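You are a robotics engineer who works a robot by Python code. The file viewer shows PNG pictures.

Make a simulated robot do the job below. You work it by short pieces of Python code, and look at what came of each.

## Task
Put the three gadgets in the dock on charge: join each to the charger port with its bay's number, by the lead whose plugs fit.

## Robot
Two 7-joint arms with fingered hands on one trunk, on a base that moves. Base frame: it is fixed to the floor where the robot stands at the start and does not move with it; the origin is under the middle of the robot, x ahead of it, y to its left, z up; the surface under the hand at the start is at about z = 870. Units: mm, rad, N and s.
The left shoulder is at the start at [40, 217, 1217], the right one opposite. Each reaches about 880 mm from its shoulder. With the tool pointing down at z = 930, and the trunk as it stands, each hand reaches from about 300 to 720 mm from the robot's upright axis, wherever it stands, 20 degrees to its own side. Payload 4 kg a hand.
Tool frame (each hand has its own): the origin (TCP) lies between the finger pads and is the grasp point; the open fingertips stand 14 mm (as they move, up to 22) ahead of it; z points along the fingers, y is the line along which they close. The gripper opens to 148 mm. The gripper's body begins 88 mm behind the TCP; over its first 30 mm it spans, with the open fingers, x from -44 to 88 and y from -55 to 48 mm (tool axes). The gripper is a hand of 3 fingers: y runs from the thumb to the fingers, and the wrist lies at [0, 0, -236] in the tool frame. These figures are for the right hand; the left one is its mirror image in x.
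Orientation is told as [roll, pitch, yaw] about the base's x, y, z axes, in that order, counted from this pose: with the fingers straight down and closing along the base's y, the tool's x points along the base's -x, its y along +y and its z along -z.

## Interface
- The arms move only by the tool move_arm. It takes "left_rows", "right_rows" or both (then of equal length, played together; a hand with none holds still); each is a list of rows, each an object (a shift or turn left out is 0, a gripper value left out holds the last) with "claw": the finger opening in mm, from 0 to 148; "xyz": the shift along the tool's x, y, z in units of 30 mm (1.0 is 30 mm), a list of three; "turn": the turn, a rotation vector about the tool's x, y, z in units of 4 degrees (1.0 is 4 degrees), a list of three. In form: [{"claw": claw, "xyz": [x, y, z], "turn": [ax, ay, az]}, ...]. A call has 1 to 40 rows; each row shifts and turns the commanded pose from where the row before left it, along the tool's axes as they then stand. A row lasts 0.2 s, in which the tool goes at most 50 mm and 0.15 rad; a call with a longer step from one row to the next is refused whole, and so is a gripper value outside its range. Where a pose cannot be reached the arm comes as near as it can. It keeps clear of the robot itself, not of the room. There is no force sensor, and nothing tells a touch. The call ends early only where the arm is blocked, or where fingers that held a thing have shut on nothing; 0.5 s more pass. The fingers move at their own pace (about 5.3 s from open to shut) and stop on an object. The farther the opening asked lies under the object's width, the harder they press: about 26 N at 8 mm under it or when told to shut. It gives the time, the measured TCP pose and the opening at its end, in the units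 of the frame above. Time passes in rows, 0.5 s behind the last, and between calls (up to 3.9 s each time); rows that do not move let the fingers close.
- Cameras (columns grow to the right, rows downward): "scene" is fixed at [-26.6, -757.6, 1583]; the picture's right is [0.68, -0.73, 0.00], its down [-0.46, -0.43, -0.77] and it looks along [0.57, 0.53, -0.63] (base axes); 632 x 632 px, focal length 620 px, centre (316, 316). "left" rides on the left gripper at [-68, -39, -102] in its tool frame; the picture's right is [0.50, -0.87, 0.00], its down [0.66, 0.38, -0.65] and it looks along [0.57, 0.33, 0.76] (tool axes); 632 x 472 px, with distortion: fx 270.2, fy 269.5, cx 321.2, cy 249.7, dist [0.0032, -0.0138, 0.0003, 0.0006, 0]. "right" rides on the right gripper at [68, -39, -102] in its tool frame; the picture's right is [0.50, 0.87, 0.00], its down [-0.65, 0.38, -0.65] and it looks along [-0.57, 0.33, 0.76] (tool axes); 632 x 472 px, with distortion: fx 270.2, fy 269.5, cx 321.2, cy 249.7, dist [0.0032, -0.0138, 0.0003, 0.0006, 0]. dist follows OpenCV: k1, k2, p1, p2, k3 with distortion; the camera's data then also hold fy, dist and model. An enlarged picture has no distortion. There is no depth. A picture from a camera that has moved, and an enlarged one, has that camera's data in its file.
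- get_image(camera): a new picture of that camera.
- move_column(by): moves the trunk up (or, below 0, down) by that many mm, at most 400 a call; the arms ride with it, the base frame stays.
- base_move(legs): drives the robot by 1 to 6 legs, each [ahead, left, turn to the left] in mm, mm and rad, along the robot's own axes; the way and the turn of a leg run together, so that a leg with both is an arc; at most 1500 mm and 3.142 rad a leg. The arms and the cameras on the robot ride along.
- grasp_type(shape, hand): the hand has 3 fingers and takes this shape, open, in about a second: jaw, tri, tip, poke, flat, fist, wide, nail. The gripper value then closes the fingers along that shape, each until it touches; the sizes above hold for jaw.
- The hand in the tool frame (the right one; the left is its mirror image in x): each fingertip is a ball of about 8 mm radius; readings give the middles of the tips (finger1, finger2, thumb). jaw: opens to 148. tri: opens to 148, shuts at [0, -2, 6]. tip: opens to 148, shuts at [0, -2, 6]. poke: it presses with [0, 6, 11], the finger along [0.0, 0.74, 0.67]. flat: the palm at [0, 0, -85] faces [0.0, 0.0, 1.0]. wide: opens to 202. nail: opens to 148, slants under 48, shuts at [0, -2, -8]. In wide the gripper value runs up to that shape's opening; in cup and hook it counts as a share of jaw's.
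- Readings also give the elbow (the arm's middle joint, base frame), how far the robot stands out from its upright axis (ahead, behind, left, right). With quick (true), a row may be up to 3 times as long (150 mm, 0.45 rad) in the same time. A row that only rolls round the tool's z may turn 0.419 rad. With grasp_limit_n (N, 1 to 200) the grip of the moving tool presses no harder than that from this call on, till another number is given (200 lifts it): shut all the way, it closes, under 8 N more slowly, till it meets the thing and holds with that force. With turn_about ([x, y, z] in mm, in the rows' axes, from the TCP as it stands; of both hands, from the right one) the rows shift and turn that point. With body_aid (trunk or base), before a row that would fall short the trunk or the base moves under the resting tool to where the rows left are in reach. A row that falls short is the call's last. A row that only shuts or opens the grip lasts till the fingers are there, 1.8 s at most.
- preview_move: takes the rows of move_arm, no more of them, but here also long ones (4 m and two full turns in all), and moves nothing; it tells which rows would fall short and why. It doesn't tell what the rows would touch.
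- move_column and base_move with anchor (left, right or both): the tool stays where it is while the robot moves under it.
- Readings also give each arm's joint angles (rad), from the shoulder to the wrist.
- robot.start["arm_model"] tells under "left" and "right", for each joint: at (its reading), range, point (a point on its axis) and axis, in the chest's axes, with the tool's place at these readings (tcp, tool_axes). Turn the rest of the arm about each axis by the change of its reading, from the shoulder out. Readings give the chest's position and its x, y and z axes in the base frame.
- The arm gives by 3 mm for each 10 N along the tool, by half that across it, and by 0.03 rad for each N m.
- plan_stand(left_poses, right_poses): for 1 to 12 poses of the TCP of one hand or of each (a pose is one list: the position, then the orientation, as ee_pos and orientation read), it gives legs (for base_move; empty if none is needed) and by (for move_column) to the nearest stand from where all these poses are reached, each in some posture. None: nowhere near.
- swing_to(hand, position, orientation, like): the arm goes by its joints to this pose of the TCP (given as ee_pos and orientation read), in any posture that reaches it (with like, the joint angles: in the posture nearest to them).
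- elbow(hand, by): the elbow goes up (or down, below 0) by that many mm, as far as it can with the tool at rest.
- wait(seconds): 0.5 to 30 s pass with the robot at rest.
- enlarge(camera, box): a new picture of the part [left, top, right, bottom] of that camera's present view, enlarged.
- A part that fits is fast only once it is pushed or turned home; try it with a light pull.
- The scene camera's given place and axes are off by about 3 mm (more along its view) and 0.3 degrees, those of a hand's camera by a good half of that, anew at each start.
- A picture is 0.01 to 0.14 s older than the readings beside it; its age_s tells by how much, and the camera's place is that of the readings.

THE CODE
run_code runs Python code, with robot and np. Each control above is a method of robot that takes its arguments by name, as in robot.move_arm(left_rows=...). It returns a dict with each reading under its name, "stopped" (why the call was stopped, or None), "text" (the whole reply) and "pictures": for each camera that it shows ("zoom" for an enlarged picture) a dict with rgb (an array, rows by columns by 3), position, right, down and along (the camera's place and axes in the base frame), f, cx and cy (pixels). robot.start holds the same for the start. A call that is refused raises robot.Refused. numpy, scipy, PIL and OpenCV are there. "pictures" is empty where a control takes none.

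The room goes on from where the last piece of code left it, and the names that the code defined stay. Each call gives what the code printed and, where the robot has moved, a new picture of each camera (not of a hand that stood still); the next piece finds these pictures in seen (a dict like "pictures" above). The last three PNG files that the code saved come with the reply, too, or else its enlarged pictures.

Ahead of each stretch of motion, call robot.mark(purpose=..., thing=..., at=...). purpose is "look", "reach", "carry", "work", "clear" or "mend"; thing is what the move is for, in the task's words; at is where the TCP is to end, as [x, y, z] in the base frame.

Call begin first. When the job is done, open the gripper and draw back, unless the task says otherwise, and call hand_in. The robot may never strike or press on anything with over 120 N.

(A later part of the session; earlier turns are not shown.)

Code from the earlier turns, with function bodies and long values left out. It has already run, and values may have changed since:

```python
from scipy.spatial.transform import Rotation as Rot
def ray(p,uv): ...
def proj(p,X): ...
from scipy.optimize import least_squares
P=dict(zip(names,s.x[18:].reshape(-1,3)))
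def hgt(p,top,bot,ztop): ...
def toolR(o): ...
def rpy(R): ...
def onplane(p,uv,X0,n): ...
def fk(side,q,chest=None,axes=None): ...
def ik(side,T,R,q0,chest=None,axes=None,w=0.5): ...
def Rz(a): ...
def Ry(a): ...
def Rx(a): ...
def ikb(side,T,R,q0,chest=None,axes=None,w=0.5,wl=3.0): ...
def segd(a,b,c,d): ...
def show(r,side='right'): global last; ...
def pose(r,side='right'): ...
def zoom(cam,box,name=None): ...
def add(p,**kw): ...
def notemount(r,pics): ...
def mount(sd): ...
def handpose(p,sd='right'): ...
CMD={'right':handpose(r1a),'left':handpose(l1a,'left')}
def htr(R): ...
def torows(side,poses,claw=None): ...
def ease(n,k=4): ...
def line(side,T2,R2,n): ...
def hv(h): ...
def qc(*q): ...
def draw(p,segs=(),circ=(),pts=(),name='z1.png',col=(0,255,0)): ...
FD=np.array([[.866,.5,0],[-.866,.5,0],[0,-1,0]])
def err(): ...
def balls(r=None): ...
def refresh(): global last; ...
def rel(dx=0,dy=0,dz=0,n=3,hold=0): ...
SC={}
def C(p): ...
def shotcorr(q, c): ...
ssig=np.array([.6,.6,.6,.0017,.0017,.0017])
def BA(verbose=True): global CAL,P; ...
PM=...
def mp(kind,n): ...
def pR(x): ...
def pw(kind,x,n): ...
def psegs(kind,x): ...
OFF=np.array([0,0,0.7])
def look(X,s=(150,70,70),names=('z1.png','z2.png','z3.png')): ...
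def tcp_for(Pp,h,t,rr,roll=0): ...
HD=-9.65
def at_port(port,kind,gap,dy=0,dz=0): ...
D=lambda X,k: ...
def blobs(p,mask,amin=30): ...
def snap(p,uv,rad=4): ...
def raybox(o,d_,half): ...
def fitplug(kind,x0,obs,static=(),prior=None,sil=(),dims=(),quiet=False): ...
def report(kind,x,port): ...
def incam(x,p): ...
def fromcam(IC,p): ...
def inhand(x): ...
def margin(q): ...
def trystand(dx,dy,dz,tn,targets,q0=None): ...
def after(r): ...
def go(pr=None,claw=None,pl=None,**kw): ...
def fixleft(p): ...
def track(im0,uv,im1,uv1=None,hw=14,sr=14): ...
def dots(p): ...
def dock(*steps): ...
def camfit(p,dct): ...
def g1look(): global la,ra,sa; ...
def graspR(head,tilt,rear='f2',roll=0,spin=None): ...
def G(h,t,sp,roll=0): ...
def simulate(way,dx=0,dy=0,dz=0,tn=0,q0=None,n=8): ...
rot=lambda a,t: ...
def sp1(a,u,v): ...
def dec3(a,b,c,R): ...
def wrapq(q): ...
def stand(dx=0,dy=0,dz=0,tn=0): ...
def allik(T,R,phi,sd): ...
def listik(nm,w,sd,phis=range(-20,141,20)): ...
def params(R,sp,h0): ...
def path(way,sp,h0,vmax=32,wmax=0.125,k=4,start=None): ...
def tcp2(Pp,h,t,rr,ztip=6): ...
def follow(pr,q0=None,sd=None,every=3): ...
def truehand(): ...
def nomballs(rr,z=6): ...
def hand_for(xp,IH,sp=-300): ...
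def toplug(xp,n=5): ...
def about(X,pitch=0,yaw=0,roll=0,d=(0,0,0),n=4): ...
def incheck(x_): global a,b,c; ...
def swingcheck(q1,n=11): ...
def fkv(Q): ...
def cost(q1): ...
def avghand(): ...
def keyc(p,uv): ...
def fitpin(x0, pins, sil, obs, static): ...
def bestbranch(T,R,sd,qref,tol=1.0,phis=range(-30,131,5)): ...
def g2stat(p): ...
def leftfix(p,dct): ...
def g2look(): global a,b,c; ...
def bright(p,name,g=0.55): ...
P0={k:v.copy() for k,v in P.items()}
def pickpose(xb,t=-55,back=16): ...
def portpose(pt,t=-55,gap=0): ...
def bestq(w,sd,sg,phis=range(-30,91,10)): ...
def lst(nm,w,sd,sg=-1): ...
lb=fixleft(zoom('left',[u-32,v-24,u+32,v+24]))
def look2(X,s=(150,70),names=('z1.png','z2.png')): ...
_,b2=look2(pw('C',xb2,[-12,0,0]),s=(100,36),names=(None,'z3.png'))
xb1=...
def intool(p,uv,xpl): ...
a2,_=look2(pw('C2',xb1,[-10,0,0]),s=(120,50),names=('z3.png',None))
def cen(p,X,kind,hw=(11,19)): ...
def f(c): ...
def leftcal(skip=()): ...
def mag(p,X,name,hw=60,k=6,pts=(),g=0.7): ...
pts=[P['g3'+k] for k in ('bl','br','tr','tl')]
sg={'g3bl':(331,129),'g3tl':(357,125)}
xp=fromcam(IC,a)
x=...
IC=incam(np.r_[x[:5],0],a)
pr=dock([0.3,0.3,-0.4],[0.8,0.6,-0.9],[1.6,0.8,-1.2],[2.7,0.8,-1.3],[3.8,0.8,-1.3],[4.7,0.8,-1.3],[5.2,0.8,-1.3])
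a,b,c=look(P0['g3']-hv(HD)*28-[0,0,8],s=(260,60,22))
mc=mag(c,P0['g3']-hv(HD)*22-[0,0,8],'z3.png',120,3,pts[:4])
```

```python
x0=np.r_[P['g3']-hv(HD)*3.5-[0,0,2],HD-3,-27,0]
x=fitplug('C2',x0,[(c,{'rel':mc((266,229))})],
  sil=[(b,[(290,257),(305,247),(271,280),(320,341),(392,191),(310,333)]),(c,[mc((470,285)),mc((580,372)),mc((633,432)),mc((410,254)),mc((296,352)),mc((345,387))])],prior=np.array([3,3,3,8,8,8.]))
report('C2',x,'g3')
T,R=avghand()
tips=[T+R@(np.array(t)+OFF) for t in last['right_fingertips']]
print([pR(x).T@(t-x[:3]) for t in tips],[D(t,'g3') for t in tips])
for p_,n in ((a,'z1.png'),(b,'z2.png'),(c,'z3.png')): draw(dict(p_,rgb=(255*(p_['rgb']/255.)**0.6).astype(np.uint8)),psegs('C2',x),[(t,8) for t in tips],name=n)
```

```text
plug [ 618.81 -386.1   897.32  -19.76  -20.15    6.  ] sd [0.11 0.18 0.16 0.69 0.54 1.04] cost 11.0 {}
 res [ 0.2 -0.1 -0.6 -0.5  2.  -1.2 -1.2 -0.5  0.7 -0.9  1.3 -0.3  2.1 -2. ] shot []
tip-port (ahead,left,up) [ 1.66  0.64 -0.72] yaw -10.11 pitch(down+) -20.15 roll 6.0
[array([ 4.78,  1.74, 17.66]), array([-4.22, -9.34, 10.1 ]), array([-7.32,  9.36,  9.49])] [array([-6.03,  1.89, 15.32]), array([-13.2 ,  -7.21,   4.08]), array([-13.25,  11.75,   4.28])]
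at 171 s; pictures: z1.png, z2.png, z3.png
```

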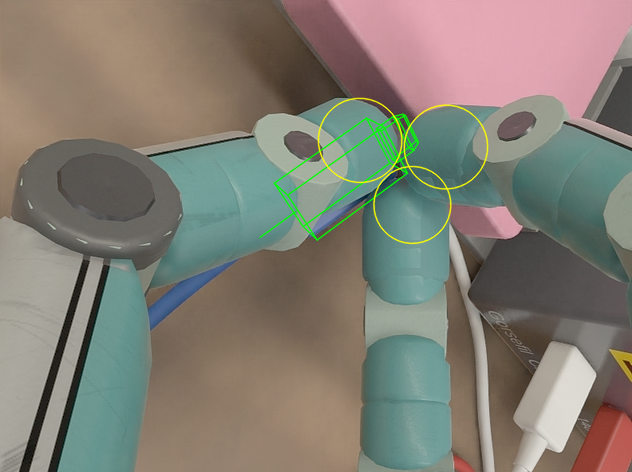

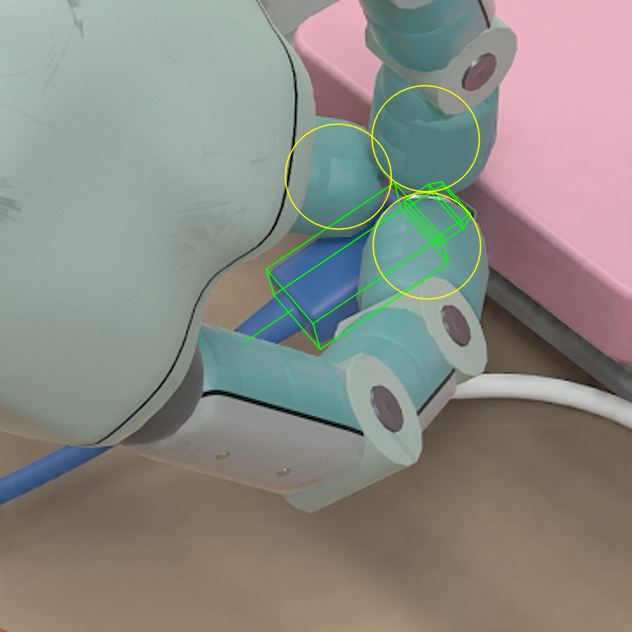

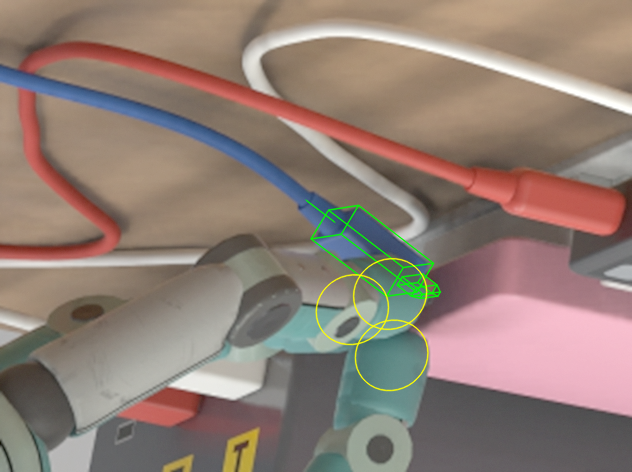

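```python
xh=x.copy()
T,R=CMD['right'];Ta,Ra=avghand()
EW=Ta+Rz(HD)@[0.2,-0.9,0]-T;print('EW',EW,params(R,-300,-10))
Pp=pw('C2',xh,[-16.0,-0.4,0.3])
Rg=G(-17.5,-61,-300,1.0);Tg=Pp-Rg@(-FD[0]*14.7/2+[0,0,5.0]+OFF)-EW
print(D(Tg,'g3')-D(T,'g3'))
robot.mark(purpose='mend',thing='new grip on the blue plug hanging in the pink phone',at=Tg.round(1).tolist())
pr=[(T,R)]+line('right',Tg+[0,0,1.0],Rg,6)
r=go(pr,27,grasp_limit_n=5)
leftcal()
a,b,c=look(P0['g3']-hv(HD)*18-[0,0,5],s=(190,46,22))
T,R=avghand();tips=[T+R@(np.array(t)+OFF) for t in last['right_fingertips']]
print([pR(x).T@(t-x[:3]) for t in tips],[D(t,'g3') for t in tips])
bright(a,'z1.png',0.7);bright(b,'z2.png',0.7);mc=mag(c,P0['g3']-hv(HD)*22-[0,0,8],'z3.png',120,3,pts[:4])
```

```text
EW [-0.58 -0.33  0.3 ] [ -11.36  -54.   -300.      2.03]
[ -5.76   2.95 -10.88]
stopped None t 174.0
  ee_pos [603.5, -381.5, 902.1]
  orientation [0.72, 0.87, -2.588]
  opening 25.1
  fingertips [[17.3, 11.7, 6.6], [-19.7, 9.6, 5.5], [-0.2, -21.2, 6.5]]
  joint angles [0.744, 2.135, -1.693, 1.847, -0.225, -0.602, -2.506]
  elbow [220.4, -317.5, 1229.2]
 cmd [ 603.62 -380.79  901.94] [ 56.73 -26.9  -57.08] cam-based [ 603.07 -381.11  902.78] [ 56.75 -26.81 -57.12] err [-0.55 -0.32  0.84]
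leftcal ['lab1', 's2', 's3', 'wall', 'w', 'rb'] [-0.02  0.17  0.24  0.14  0.02 -0.07] 1.2
[array([ 7.1 ,  0.13, 18.55]), array([-18.14, -18.89,  -0.83]), array([-17.48,  17.48,  -3.44])] [array([-4.43, -0.11, 16.8 ]), array([-23.51, -13.86, -11.86]), array([-16.91,  21.97, -10.5 ])]
z3.png [array([650., 479.]), array([587., 506.]), array([578., 563.]), array([642., 536.])]
at 174 s; pictures: scene, right, z1.png, z2.png, z3.png
```

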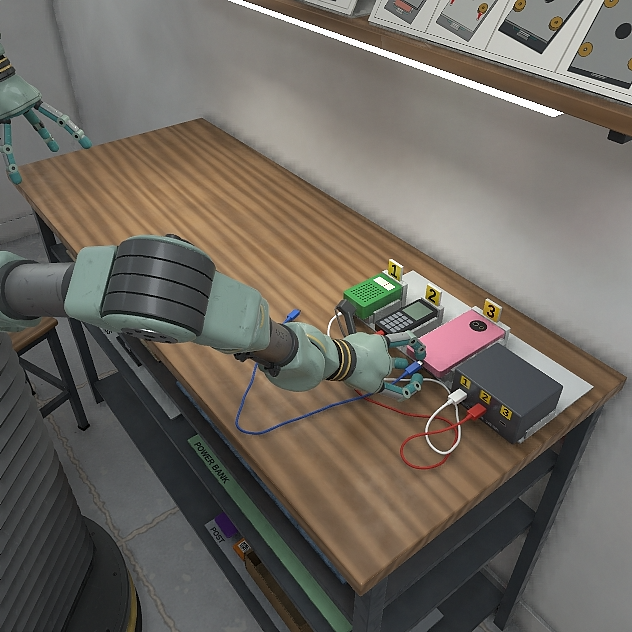

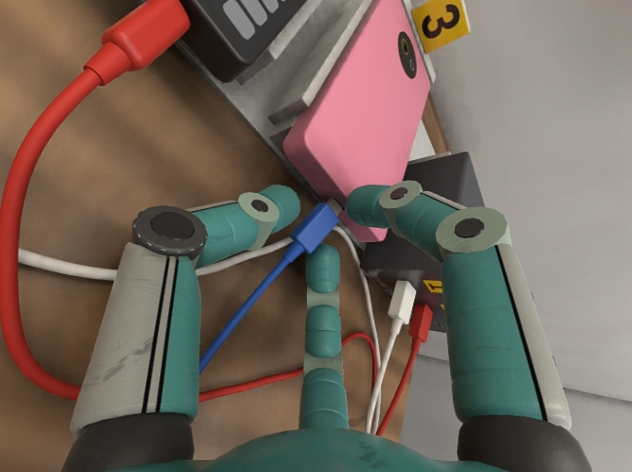

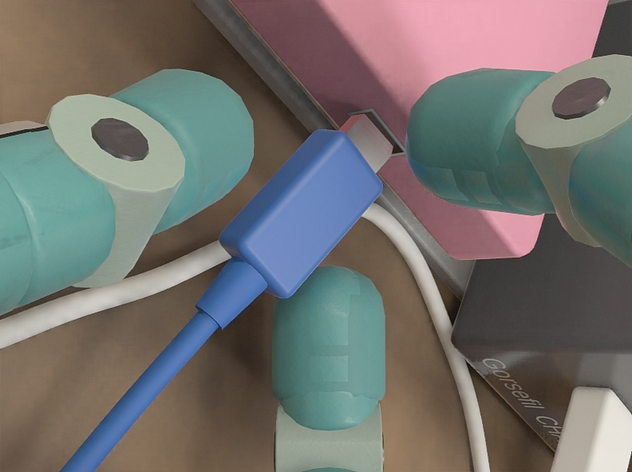

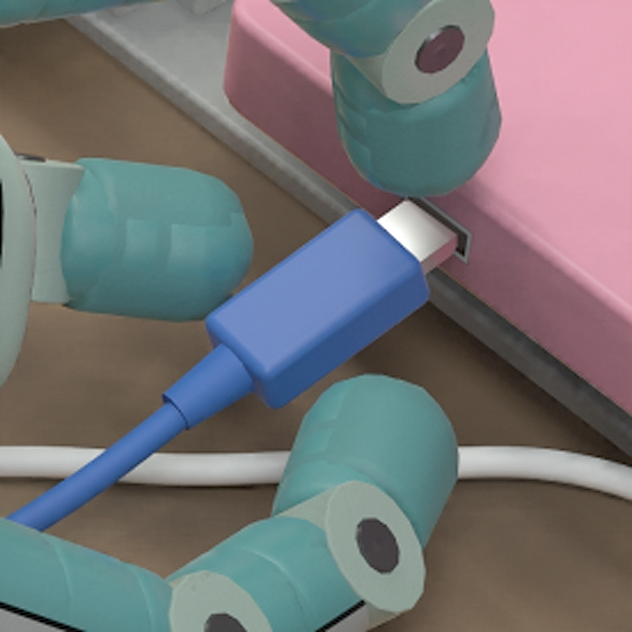

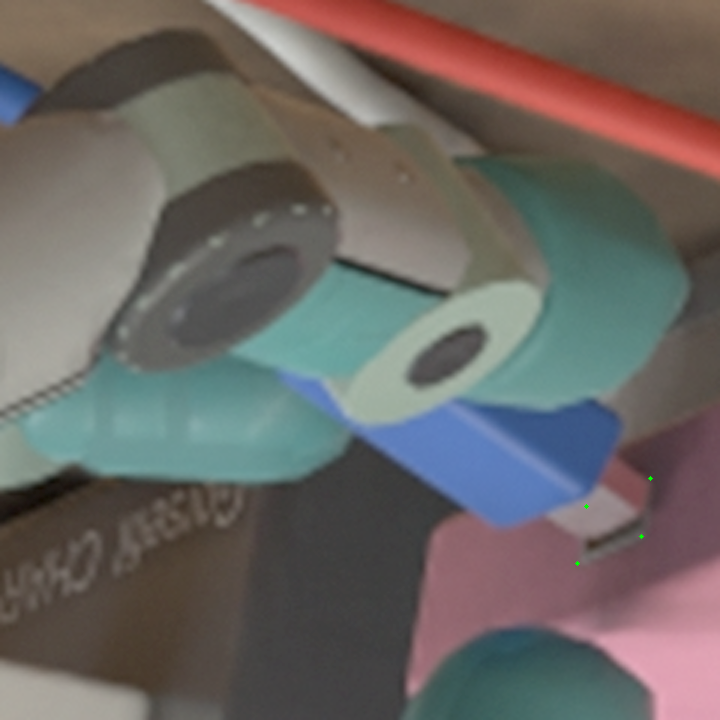

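```python
print([proj(C(a),X).round() for X in pts])
sg={'g3bl':(350,111),'g3tl':(373,109),'g3tr':(405,154)}
camfit(a,sg)
x=fitplug('C2',xh,[(a,{'rel':(211,316)}),(b,{'rel':(177,412)})],static=[(a,sg)],
  sil=[(a,[(250,203),(290,157),(358,151),(375,174),(355,221),(310,273),(222,242),(325,130)]),(b,[(240,292),(330,228),(390,230),(428,285),(390,326),(310,385),(209,335)]),(c,[mc((450,493)),mc((380,443)),mc((610,455)),mc((530,518))])],prior=np.array([3,3,3,8,8,8.]))
report('C2',x,'g3')
T,R=truehand();print(T-CMD['right'][0],params(R,-300,-10))
fd=[np.array([np.cos(t),np.sin(t),0]) for t in np.radians([30,150,270])]
for rr,zz in ((21.3,6.4),(14.7,5.0)):
    print(rr,[pR(x).T@(T+R@(d*rr+[0,0,zz]+OFF)-x[:3]) for d in fd])
tips=[T+R@(d*21.3+[0,0,6.4]+OFF) for d in fd]
for p_,n in ((a,'z1.png'),(b,'z2.png'),(c,'z3.png')): draw(dict(p_,rgb=(255*(p_['rgb']/255.)**0.6).astype(np.uint8)),psegs('C2',x),[(t,8) for t in tips],name=n)
```

```text
[array([351., 115.]), array([387., 159.]), array([411., 155.]), array([375., 110.])]
camfit 3 13.7 [-0.61  0.14  0.85]
plug [ 618.11 -386.56  898.13  -16.32  -18.87   -2.15] sd [0.07 0.08 0.11 0.33 0.46 1.47] cost 25.3 {}
 res [-0.5  0.7 -0.1 -0.3  1.7  0.9 -1.8  0.8  2.3  1.  -0.8  0.3  0.2  0.5 -2.1 -1.   0.4  0.1 -1.2 -0.  -0.3  1.6  0.1] shot [ 0.  -0.9  0.  -0.3 -0.1  0. ]
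tip-port (ahead,left,up) [ 1.15  0.44 -0.04] yaw -6.67 pitch(down+) -18.87 roll -2.15
[-0.55 -0.89  0.87] [ -17.5   -61.03 -300.      0.89]
21.3 [array([ 7.11, -0.82, 18.55]), array([-17.01, -17.68,  -3.69]), array([-16.11,  19.16,  -2.01])]
14.7 [array([ 1.28, -0.52, 15.17]), array([-15.37, -12.16,  -0.18]), array([-14.74,  13.27,   0.98])]
at 174 s; pictures: z1.png, z2.png, z3.png
```

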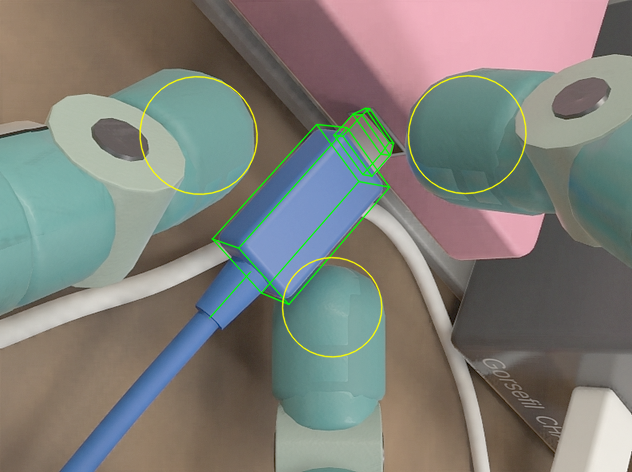

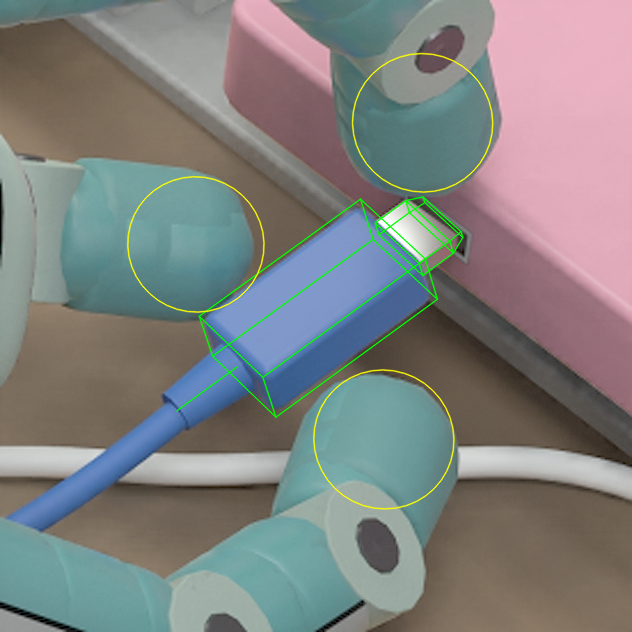

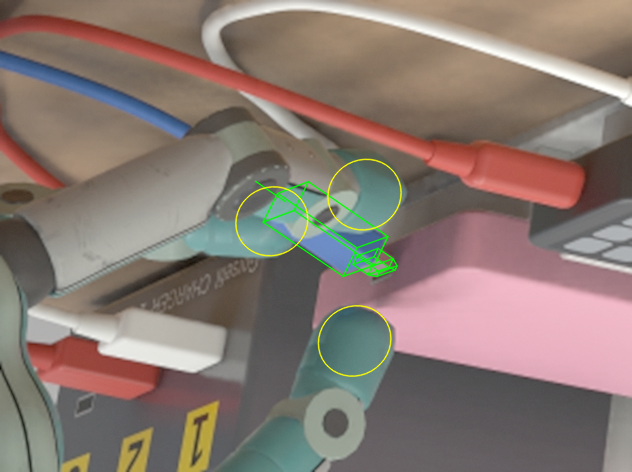

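```python
T,R=CMD['right'];Tt=truehand()[0];sh=pR(x)@[-0.9,-0.4,0.3]
pr=[(T+sh*s_,R) for s_ in (0.5,1,1,1,1,1)]
tip=pw('C2',x,[PM['C2']['tl']-0.8,0,0])
W=Rz(HD)@Ry(-2.5)@pR(np.r_[x[:5],0]).T
w=Rot.from_matrix(W).as_rotvec();print(np.degrees(w))
for s_ in ease(8):
    Ws=Rot.from_rotvec(w*s_).as_matrix()
    pr.append((T+sh+(Ws-np.eye(3))@(Tt+sh-tip)+Rz(HD)@np.array([0.8,-0.3,0])*s_,Ws@R))
print(params(pr[-1][1],-300,-10),D(pr[-1][0],'g3'))
robot.mark(purpose='mend',thing='blue plug gripped anew and levelled in the pink phone',at=pr[-1][0].round(1).tolist())
r=go(pr,10,grasp_limit_n=5)
leftcal()
a,b,c=look(P0['g3']-hv(HD)*12,s=(150,40,22))
print(last['chest axes'][2],[proj(C(a),X).round() for X in pts])
bright(a,'z1.png',0.7);bright(b,'z2.png',0.7);mc=mag(c,P0['g3']-hv(HD)*16,'z3.png',90,4,pts[:4])
```

```text
[ 3.68 15.96  6.63]
[ -11.06  -44.63 -300.      0.63] [-18.93   1.26   7.8 ]
stopped None t 177.6
  ee_pos [602.8, -385.3, 908.1]
  orientation [0.448, 0.658, -2.666]
  opening 14.4
  fingertips [[6.9, 4.2, 2.1], [-13.5, 7.1, 5.0], [-0.3, -14.2, 5.4]]
  joint angles [0.508, 2.176, -1.501, 1.669, -0.328, -0.033, -2.615]
  elbow [239.6, -292.5, 1268.5]
 cmd [ 604.42 -384.13  908.1 ] [ 56.51 -21.14 -40.27] cam-based [ 604.65 -383.7   908.93] [ 56.21 -21.05 -40.16] err [0.23 0.43 0.84]
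leftcal ['lab1', 'lab2', 'lab3', 's2', 's3', 'wall', 'w', 'rb'] [-0.39  0.05 -0.25 -0.2  -0.12  0.04] 3.0
[0.0038, -0.0004, 1.0] [array([343., 130.]), array([386., 193.]), array([411., 196.]), array([368., 132.])]
z3.png [array([672., 363.]), array([586., 399.]), array([574., 476.]), array([660., 440.])]
at 178 s; pictures: scene, right, z1.png, z2.png, z3.png
```

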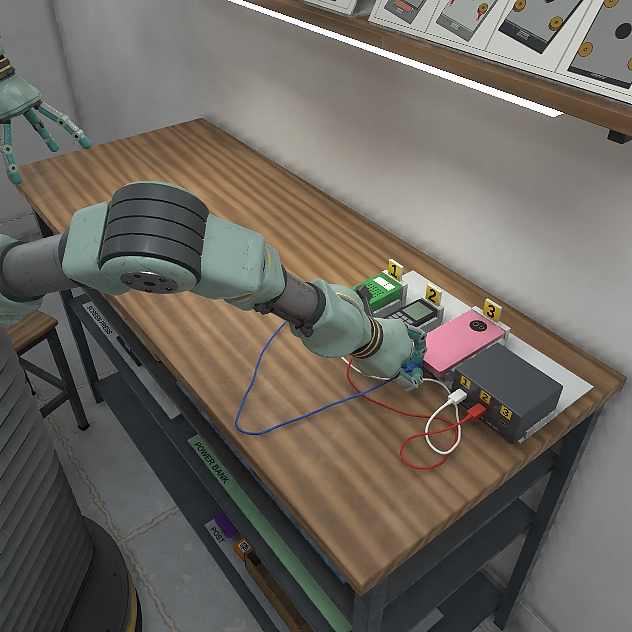

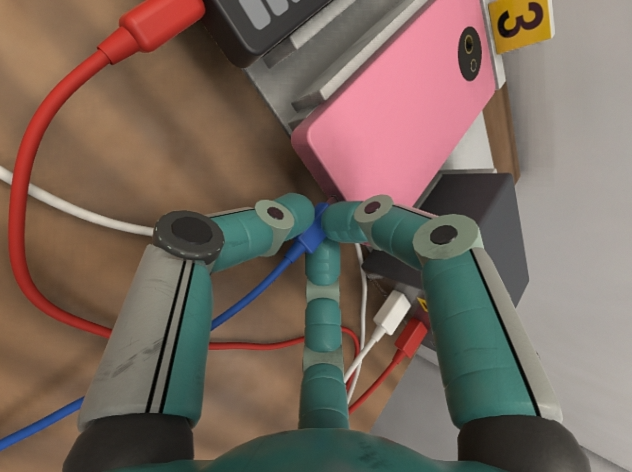

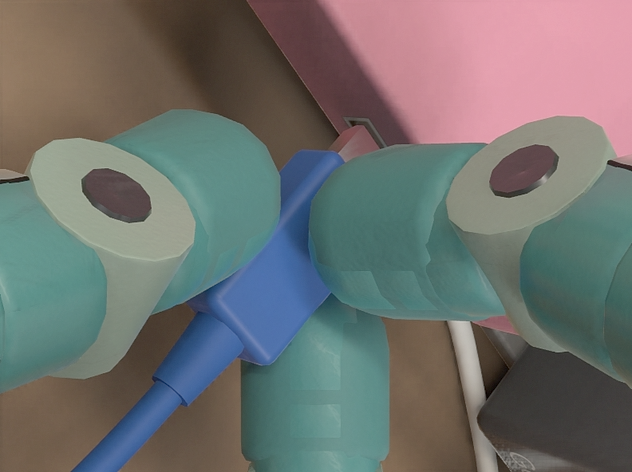

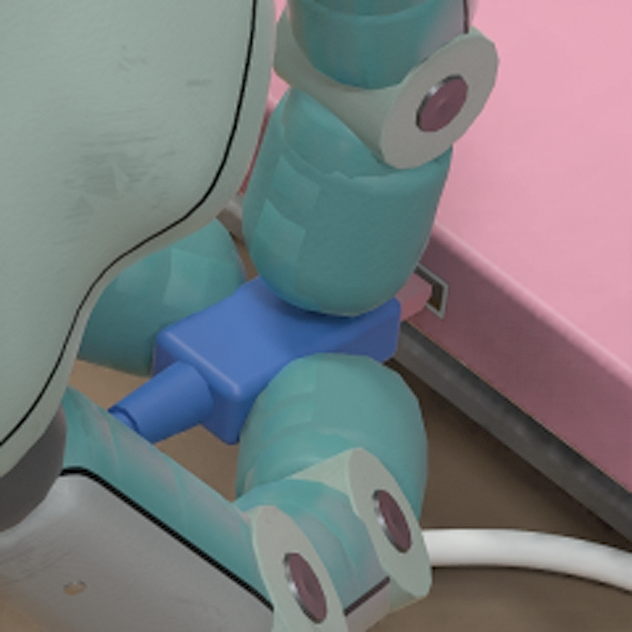

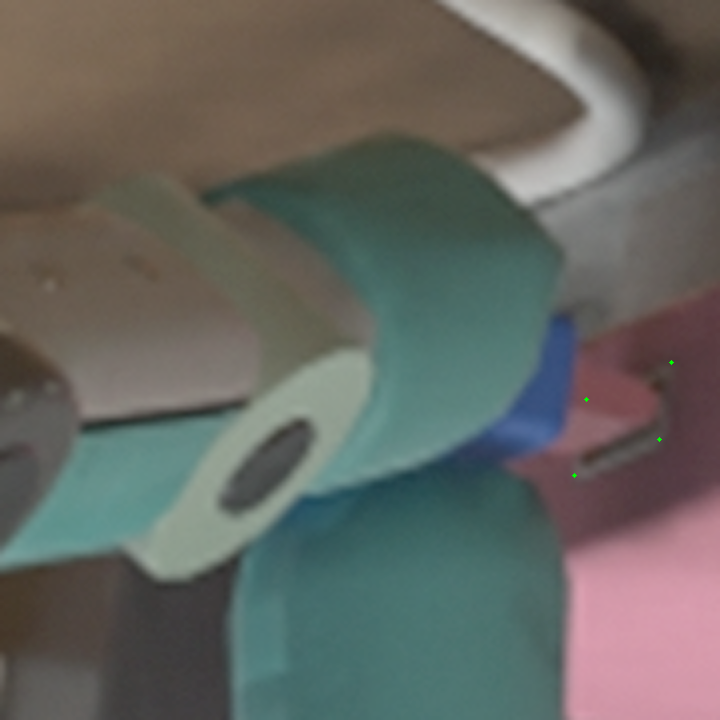

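```python
pr=dock([0.6,0,0],[1.5,-0.1,0],[2.5,-0.1,0],[3.2,-0.1,0],[3.6,-0.1,0])
robot.mark(purpose='work',thing='plug of the blue lead into the pink phone',at=(CMD['right'][0]+hv(HD)*7).round(1).tolist())
r=go(pr,10,grasp_limit_n=5.5)
leftcal()
a,b,c=look(P0['g3']-hv(HD)*12,s=(150,40,22))
print(last['chest axes'][2],[proj(C(a),X).round() for X in pts])
bright(a,'z1.png',0.7);bright(b,'z2.png',0.7);mc=mag(c,P0['g3']-hv(HD)*16,'z3.png',90,4,pts[:4])
```

```text
stopped None t 178.7
  ee_pos [605.2, -383.5, 907.8]
  orientation [0.445, 0.657, -2.668]
  opening 14.5
  fingertips [[6.9, 4.2, 2.1], [-12.9, 5.5, 4.6], [-0.3, -14.2, 5.4]]
  joint angles [0.499, 2.173, -1.494, 1.66, -0.328, -0.028, -2.613]
  elbow [243.6, -295.6, 1264.7]
 cmd [ 607.95 -384.83  908.1 ] [ 56.51 -21.14 -40.27] cam-based [ 604.8  -383.88  908.98] [ 56.06 -20.98 -40.07] err [-3.15  0.95  0.88]
leftcal ['lab1', 'lab2', 's2', 's3', 'wall', 'w', 'rb'] [ 0.83 -0.65 -0.05  0.06 -0.07 -0.31] 1.5
[0.0034, -0.0002, 1.0] [array([346., 130.]), array([389., 192.]), array([413., 196.]), array([370., 132.])]
z3.png [array([672., 361.]), array([587., 398.]), array([575., 474.]), array([660., 438.])]
at 179 s; pictures: scene, z1.png, z2.png, z3.png
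```

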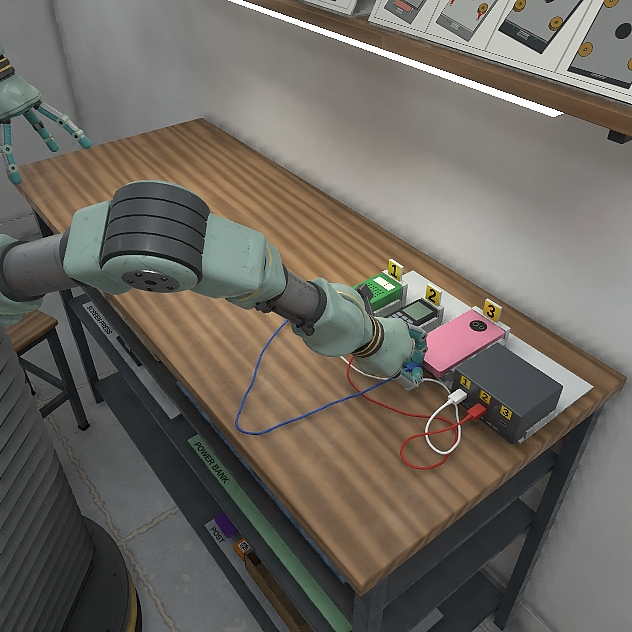

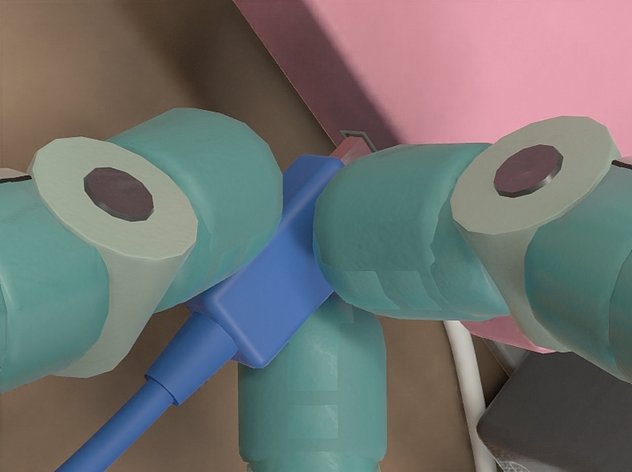

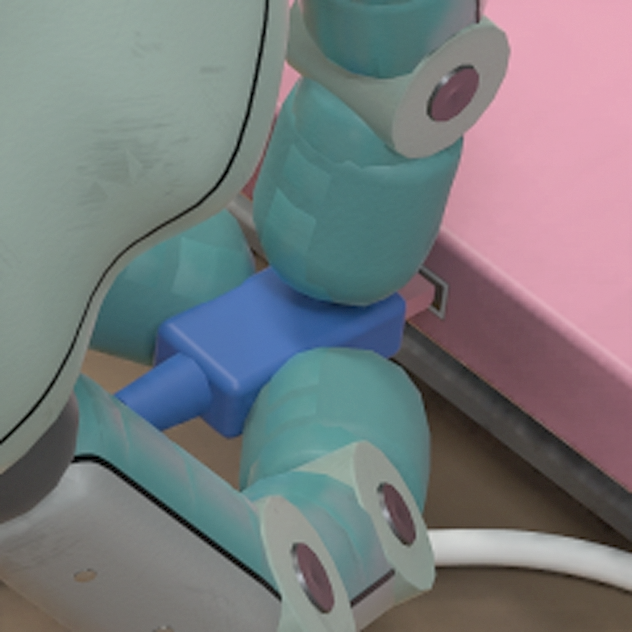

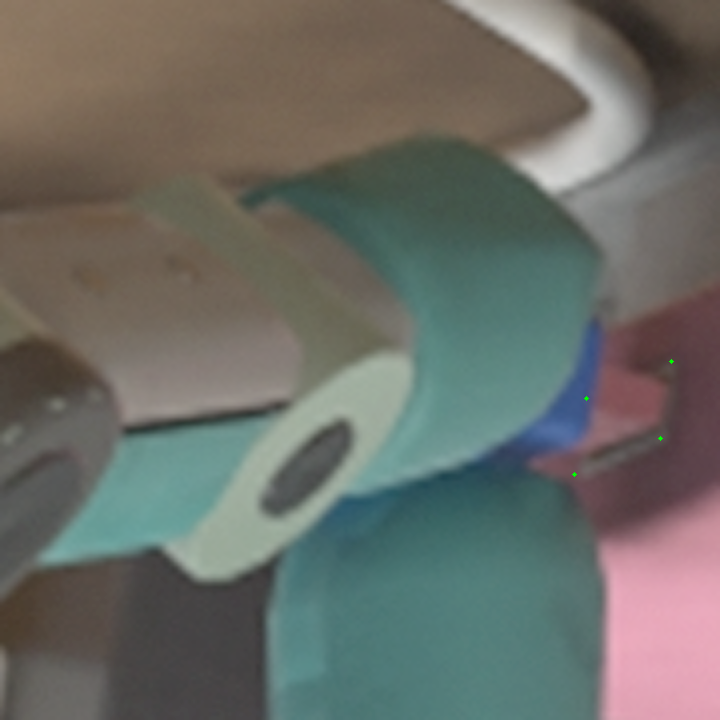

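```python
pr=dock([0.3,0,-0.2],[0.6,0,-0.5],[1.0,0,-0.7],[1.8,0,-0.8],[2.8,0,-0.8],[3.6,0,-0.8],[4.0,0,-0.8])
r=go(pr,8,grasp_limit_n=9)
leftcal()
a,b,c=look(P0['g3']-hv(HD)*12,s=(150,40,22))
print(last['chest axes'][2],[proj(C(a),X).round() for X in pts])
bright(a,'z1.png',0.7);bright(b,'z2.png',0.7);mc=mag(c,P0['g3']-hv(HD)*16,'z3.png',90,4,pts[:4])
```

```text
stopped None t 180.3
  ee_pos [608.0, -385.0, 908.3]
  orientation [0.445, 0.657, -2.668]
  opening 12.6
  fingertips [[5.3, 2.0, 1.0], [-12.6, 6.2, 6.0], [-0.4, -12.9, 6.4]]
  joint angles [0.499, 2.164, -1.491, 1.646, -0.332, -0.019, -2.613]
  elbow [243.4, -292.5, 1266.6]
 cmd [ 611.9 -385.5  907.3] [ 56.51 -21.14 -40.27] cam-based [ 607.31 -385.05  907.96] [ 56.13 -20.94 -40.12] err [-4.58  0.46  0.66]
leftcal ['lab1', 'lab2', 's2', 's3', 'wall', 'w', 'rb'] [-0.81  0.36 -0.08 -0.19 -0.19  0.1 ] 1.9
[0.0025, 0.0003, 1.0] [array([347., 129.]), array([391., 192.]), array([416., 195.]), array([372., 131.])]
z3.png [array([673., 360.]), array([588., 397.]), array([576., 473.]), array([661., 437.])]
at 180 s; pictures: scene, z1.png, z2.png, z3.png
```

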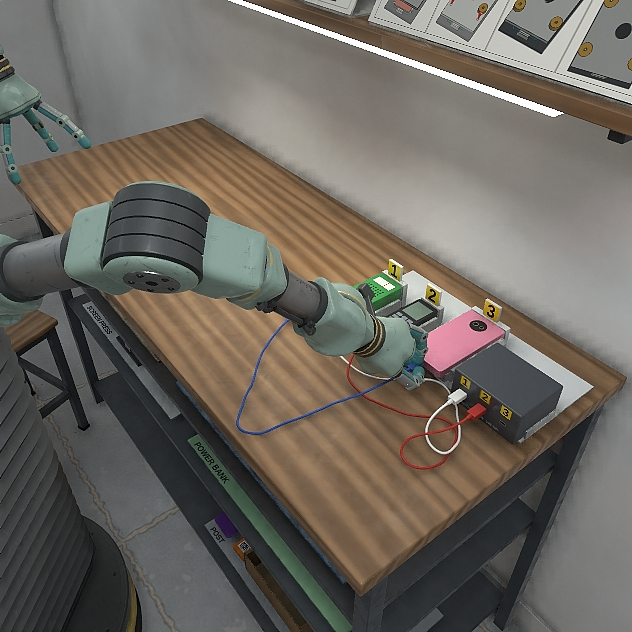

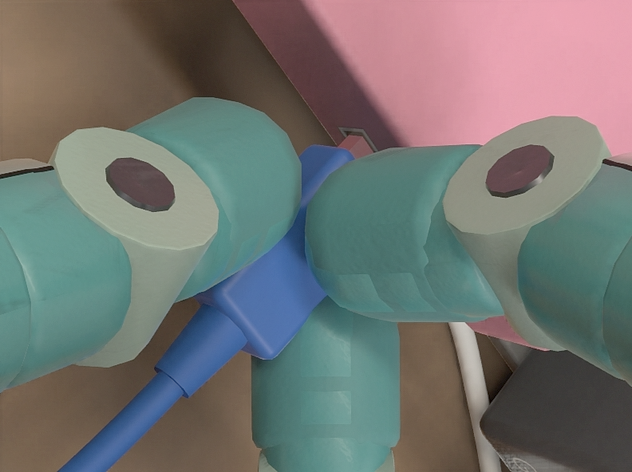

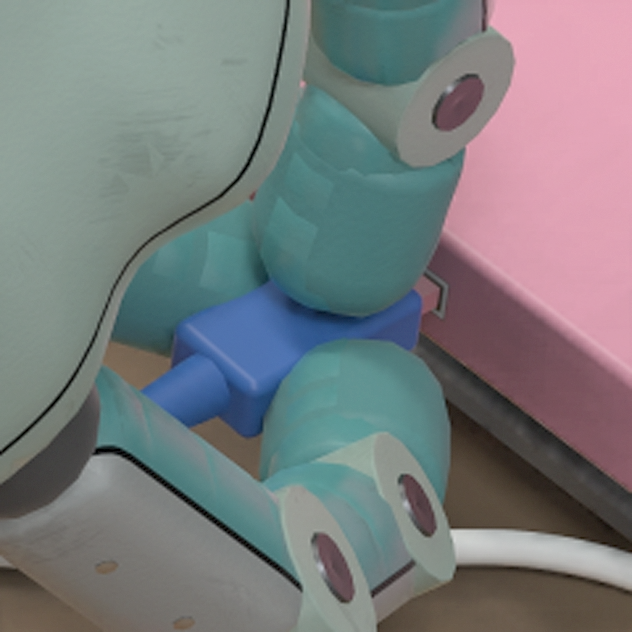

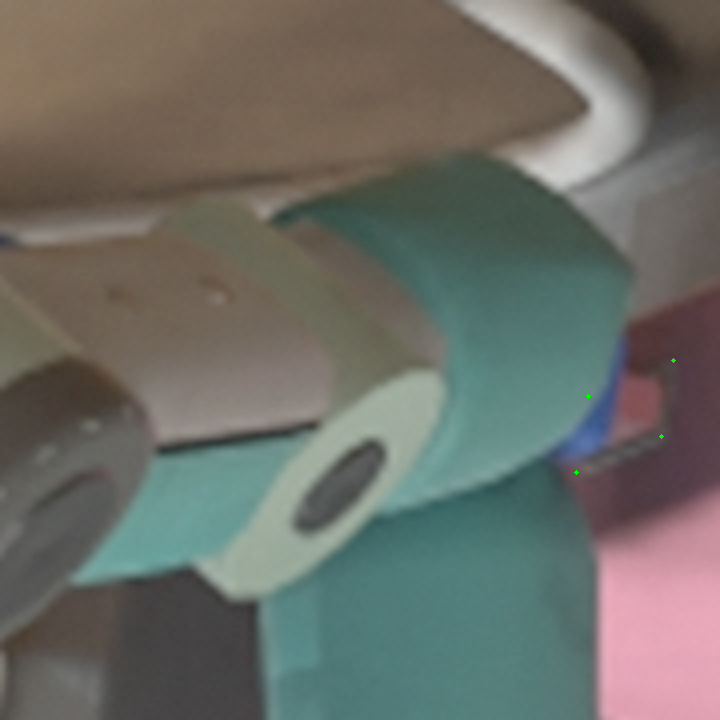

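```python
sg={'g3bl':(339,127),'g3tl':(364,129)}
camfit(a,sg);x0=at_port('g3','C2',-3.2)
x=fitplug('C2',x0,[(a,{'rel':(172,384)})],static=[(a,sg)],
  sil=[(a,[(325,146),(351,152),(300,327),(255,357),(199,297)]),(b,[(210,308),(255,286),(421,310),(174,350),(237,432)]),(c,[mc((622,370))])],prior=np.array([3,3,3,8,8,8.]))
report('C2',x,'g3')
T,R=truehand();print(T-CMD['right'][0],params(R,-300,-10))
tips=[T+R@(np.array(t)+OFF) for t in last['right_fingertips']]
print([pR(x).T@(t-x[:3]) for t in tips],[D(t,'g3') for t in tips])
for p_,n in ((a,'z1.png'),(b,'z2.png')): draw(dict(p_,rgb=(255*(p_['rgb']/255.)**0.6).astype(np.uint8)),psegs('C2',x),[(t,8) for t in tips],name=n)
```

```text
camfit 2 0.7 [ 0.3  -0.72  0.51]
plug [ 619.67 -388.88  898.37  -13.95    4.97   13.46] sd [0.08 0.19 0.25 0.69 0.74 1.37] cost 16.7 {}
 res [ 1.8 -0.6  0.8 -0.7 -0.4  0.2 -0.3 -1.3 -1.4 -0.5  1.9 -3.6 -1. ] shot [ 0.6 -1.4  0.8 -0.1  0.2  0.2]
tip-port (ahead,left,up) [ 3.44 -1.36 -2.5 ] yaw -4.3 pitch(down+) 4.97 roll 13.46
[-4.25 -0.36  1.15] [ -11.37  -44.4  -300.      0.48]
[array([-8.35,  3.94, 11.5 ]), array([-12.7 , -11.59,   1.36]), array([-12.77,  10.59,  -3.32])] [array([-10.25,   0.83,  10.85]), array([-16.7 , -11.46,  -2.2 ]), array([-15.02,  11.14,  -1.59])]
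at 180 s; pictures: z1.png, z2.png
```

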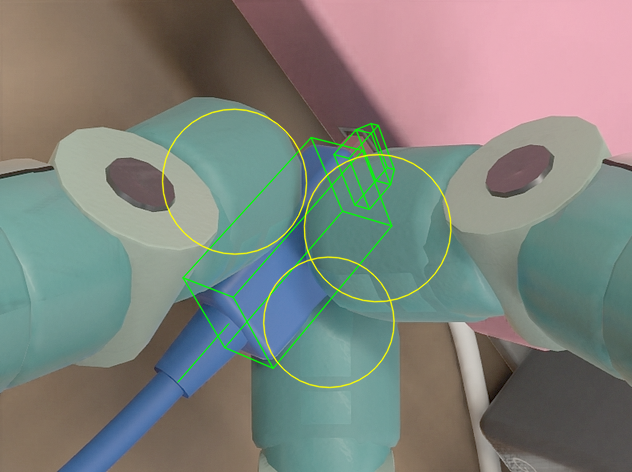

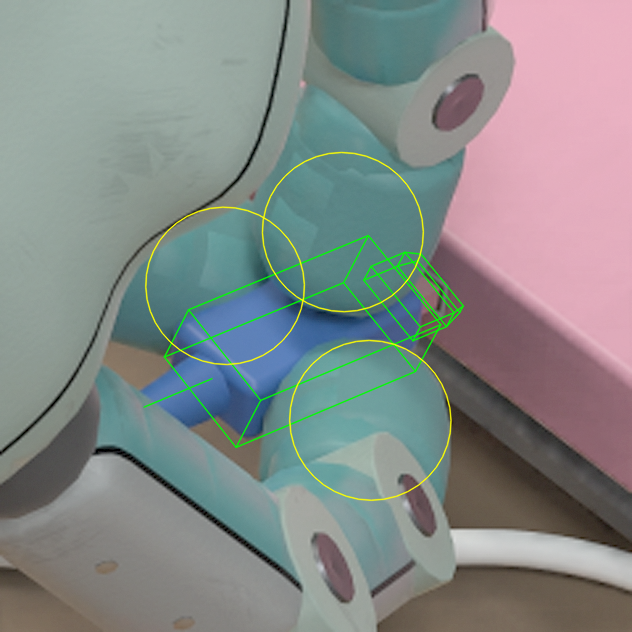

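```python
_=fitplug('C2',xb1,[(a2,{'f1':(443,157),'f2':(393,79),'rel':(108,420)}),(b2,{'b1':(601,139),'rel':(373,33)})],
 sil=[(a2,[(160,231),(220,173),(280,118),(375,122),(410,177),(400,261),(350,313),(300,365),(131,302),(245,401),(315,98)]),(b2,[(520,26),(600,55),(450,129),(540,163),(417,85),(458,24)]),(lb,[(410,220),(405,280),(494,220),(485,280),(430,305)])],
 prior=np.array([2,2,2,3,0.5,0.5]),dims=('L','W','H','r','tl'))
draw(a2,psegs('C2',_),name='z3.png')
def fitin(kind,port,d0,obs,sil,static):
    m=PM[kind];sil=[(p,[snap(p,uv) for uv in pts_]) for p,pts_ in sil];sh=static[0][0]['shot']
    def mk(v):
        xx=np.r_[0,0,0,HD+v[1],v[2],v[3]];xx[:3]=P[port]+Rz(HD)@[v[0]/2,v[4],v[5]]-pR(xx)@[m['tl']-v[0]/2,0,0];return xx
    def f(v):
        SC[sh]=v[6:]*ssig*1.3;xx=mk(v);o=[v[6:],v[1:6]/[8,8,3,0.15,0.15]]
        for p,dct in obs:
            q=C(p)
            for n,uv in dct.items():
                X=pw(kind,xx,n);o.append((proj(q,X)-uv)/np.hypot(1.0,0.25*p['f']/np.linalg.norm(X-p['position'])))
        Rp=pR(xx);c0=pw(kind,xx,[-m['L']/2,0,0]);half=np.array([m['L'],m['W'],m['H']])/2-m['r'];o2=[]
        for p,pts_ in sil:
            q=C(p)
            for uv in pts_:
                a_,d_=ray(q,uv);o2.append((raybox(Rp.T@(a_-c0),Rp.T@d_,half)-m['r'])/(0.1 if p['cam']=='right' else 0.15))
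        f.o2=np.array(o2)
        for p,dct in static:
            q=C(p)
            for n,uv in dct.items(): o.append((proj(q,P[n])-uv)/1.0)
        return np.concatenate(o+[o2])
    s=least_squares(f,np.r_[d0,np.zeros(11)],loss='soft_l1',jac='3-point');f(s.x)
    print('depth,yaw,pitch,roll',s.x[:4],'cost',round(s.cost,1),f.o2.round(1));return mk(s.x)
x=fitin('C2','g3',3.2,[(a,{'rel':(172,384)})],[(a,[(325,146),(351,152),(300,327),(255,357),(199,297)]),(b,[(210,308),(255,286),(421,310),(174,350),(237,432)]),(c,[mc((622,370))])],[(a,sg)])
for p_,n in ((a,'z1.png'),(b,'z2.png')): draw(dict(p_,rgb=(255*(p_['rgb']/255.)**0.6).astype(np.uint8)),psegs('C2',x),name=n)
T,R=truehand();print(T-CMD['right'][0],params(R,-300,-10))
tips=[T+R@(np.array(t)+OFF) for t in last['right_fingertips']]
print([pR(x).T@(t-x[:3]) for t in tips],[D(t,'g3') for t in tips])
```

```text
plug [ 574.46 -138.94  875.15  -77.49   -0.46    0.79] sd [0.07 0.14 0.11 0.18 0.34 0.43] cost 11.4 {'L': np.float64(23.67), 'W': np.float64(12.42), 'H': np.float64(8.29), 'r': np.float64(1.61), 'tl': np.float64(6.38)}
 res [-0.9 -0.1  0.1 -0.7  0.3  0.2 -1.8  0.2  0.6  1.  -0.8  1.3  0.9 -0.3  0.   0.4  0.  -0.3 -0.2 -0.1 -0.5  0.8 -0.1  1.3 -1.2  0.5 -0.2 -0.7 -0.
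 -0.6 -1.3 -0.2] shot [-1.6 -1.3  1.2 -0.1 -0.1 -0. ]
depth,yaw,pitch,roll [ 2.91 -1.84 -1.65  1.96] cost 12.1 [ 0.4 -0.4 -0.4  1.7 -5.2  0.2 -4.  -0.   2.7 -0.3  0.5]
[-4.31 -0.22  1.2 ] [ -11.41  -44.44 -300.      0.49]
[array([-6.57,  0.96, 11.23]), array([-12.99, -11.96,  -1.21]), array([-12.  ,  10.69,  -1.4 ])] [array([-10.33,   0.95,  10.9 ]), array([-16.78, -11.33,  -2.16]), array([-15.08,  11.27,  -1.54])]
at 180 s; pictures: z3.png, z1.png, z2.png
```

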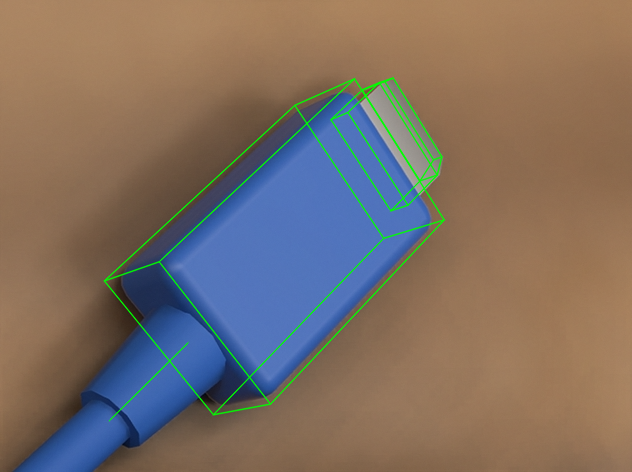

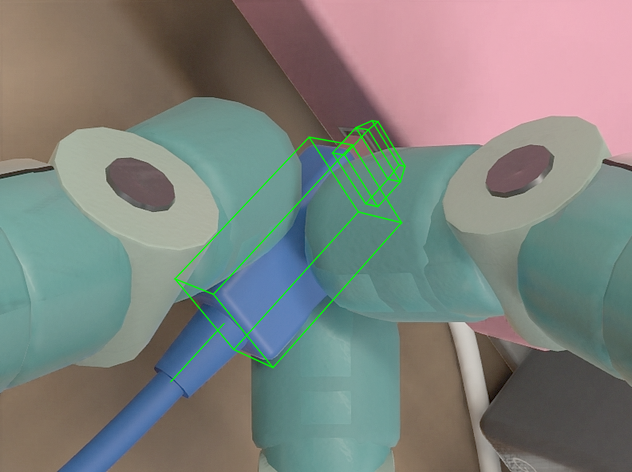

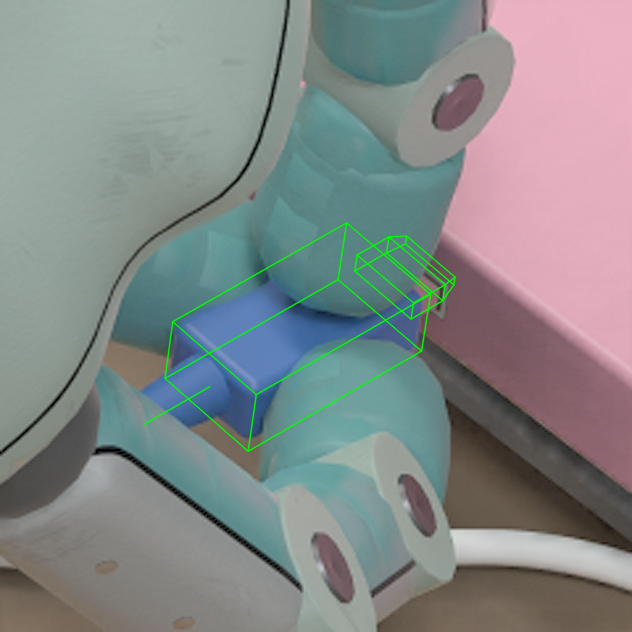

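```python
pr=dock([0.2,0,0],[0.5,-0.1,0],[1.2,-0.2,0],[2.2,-0.2,0],[3.2,-0.2,0],[4.0,-0.2,0],[4.4,-0.2,0])
r=go(pr,8,grasp_limit_n=14)
leftcal()
a,b,c=look(P0['g3']-hv(HD)*12,s=(150,40,22))
print(last['chest axes'][2],[proj(C(a),X).round() for X in pts])
bright(a,'z1.png',0.7);bright(b,'z2.png',0.7);mc=mag(c,P0['g3']-hv(HD)*8,'z3.png',90,4,pts[:4])
```

```text
stopped None t 182.0
  ee_pos [612.1, -385.6, 908.4]
  orientation [0.448, 0.658, -2.667]
  opening 13.2
  fingertips [[3.9, 2.2, 1.4], [-11.6, 7.3, 4.9], [0.1, -13.6, 5.8]]
  joint angles [0.483, 2.157, -1.475, 1.628, -0.332, -0.009, -2.609]
  elbow [248.5, -293.4, 1266.0]
 cmd [ 616.2  -386.44  907.3 ] [ 56.51 -21.14 -40.27] cam-based [ 612.27 -386.08  909.34] [ 56.05 -21.08 -40.03] err [-3.93  0.36  2.04]
leftcal ['lab1', 'lab2', 's2', 's3', 'wall', 'w', 'rb'] [-0.7   0.12  0.32  0.15 -0.19  0.19] 2.2
[0.002, 0.0001, 1.0] [array([347., 128.]), array([393., 189.]), array([417., 194.]), array([371., 130.])]
z3.png [array([543., 332.]), array([458., 369.]), array([446., 445.]), array([532., 409.])]
at 182 s; pictures: scene, right, z1.png, z2.png, z3.png
```

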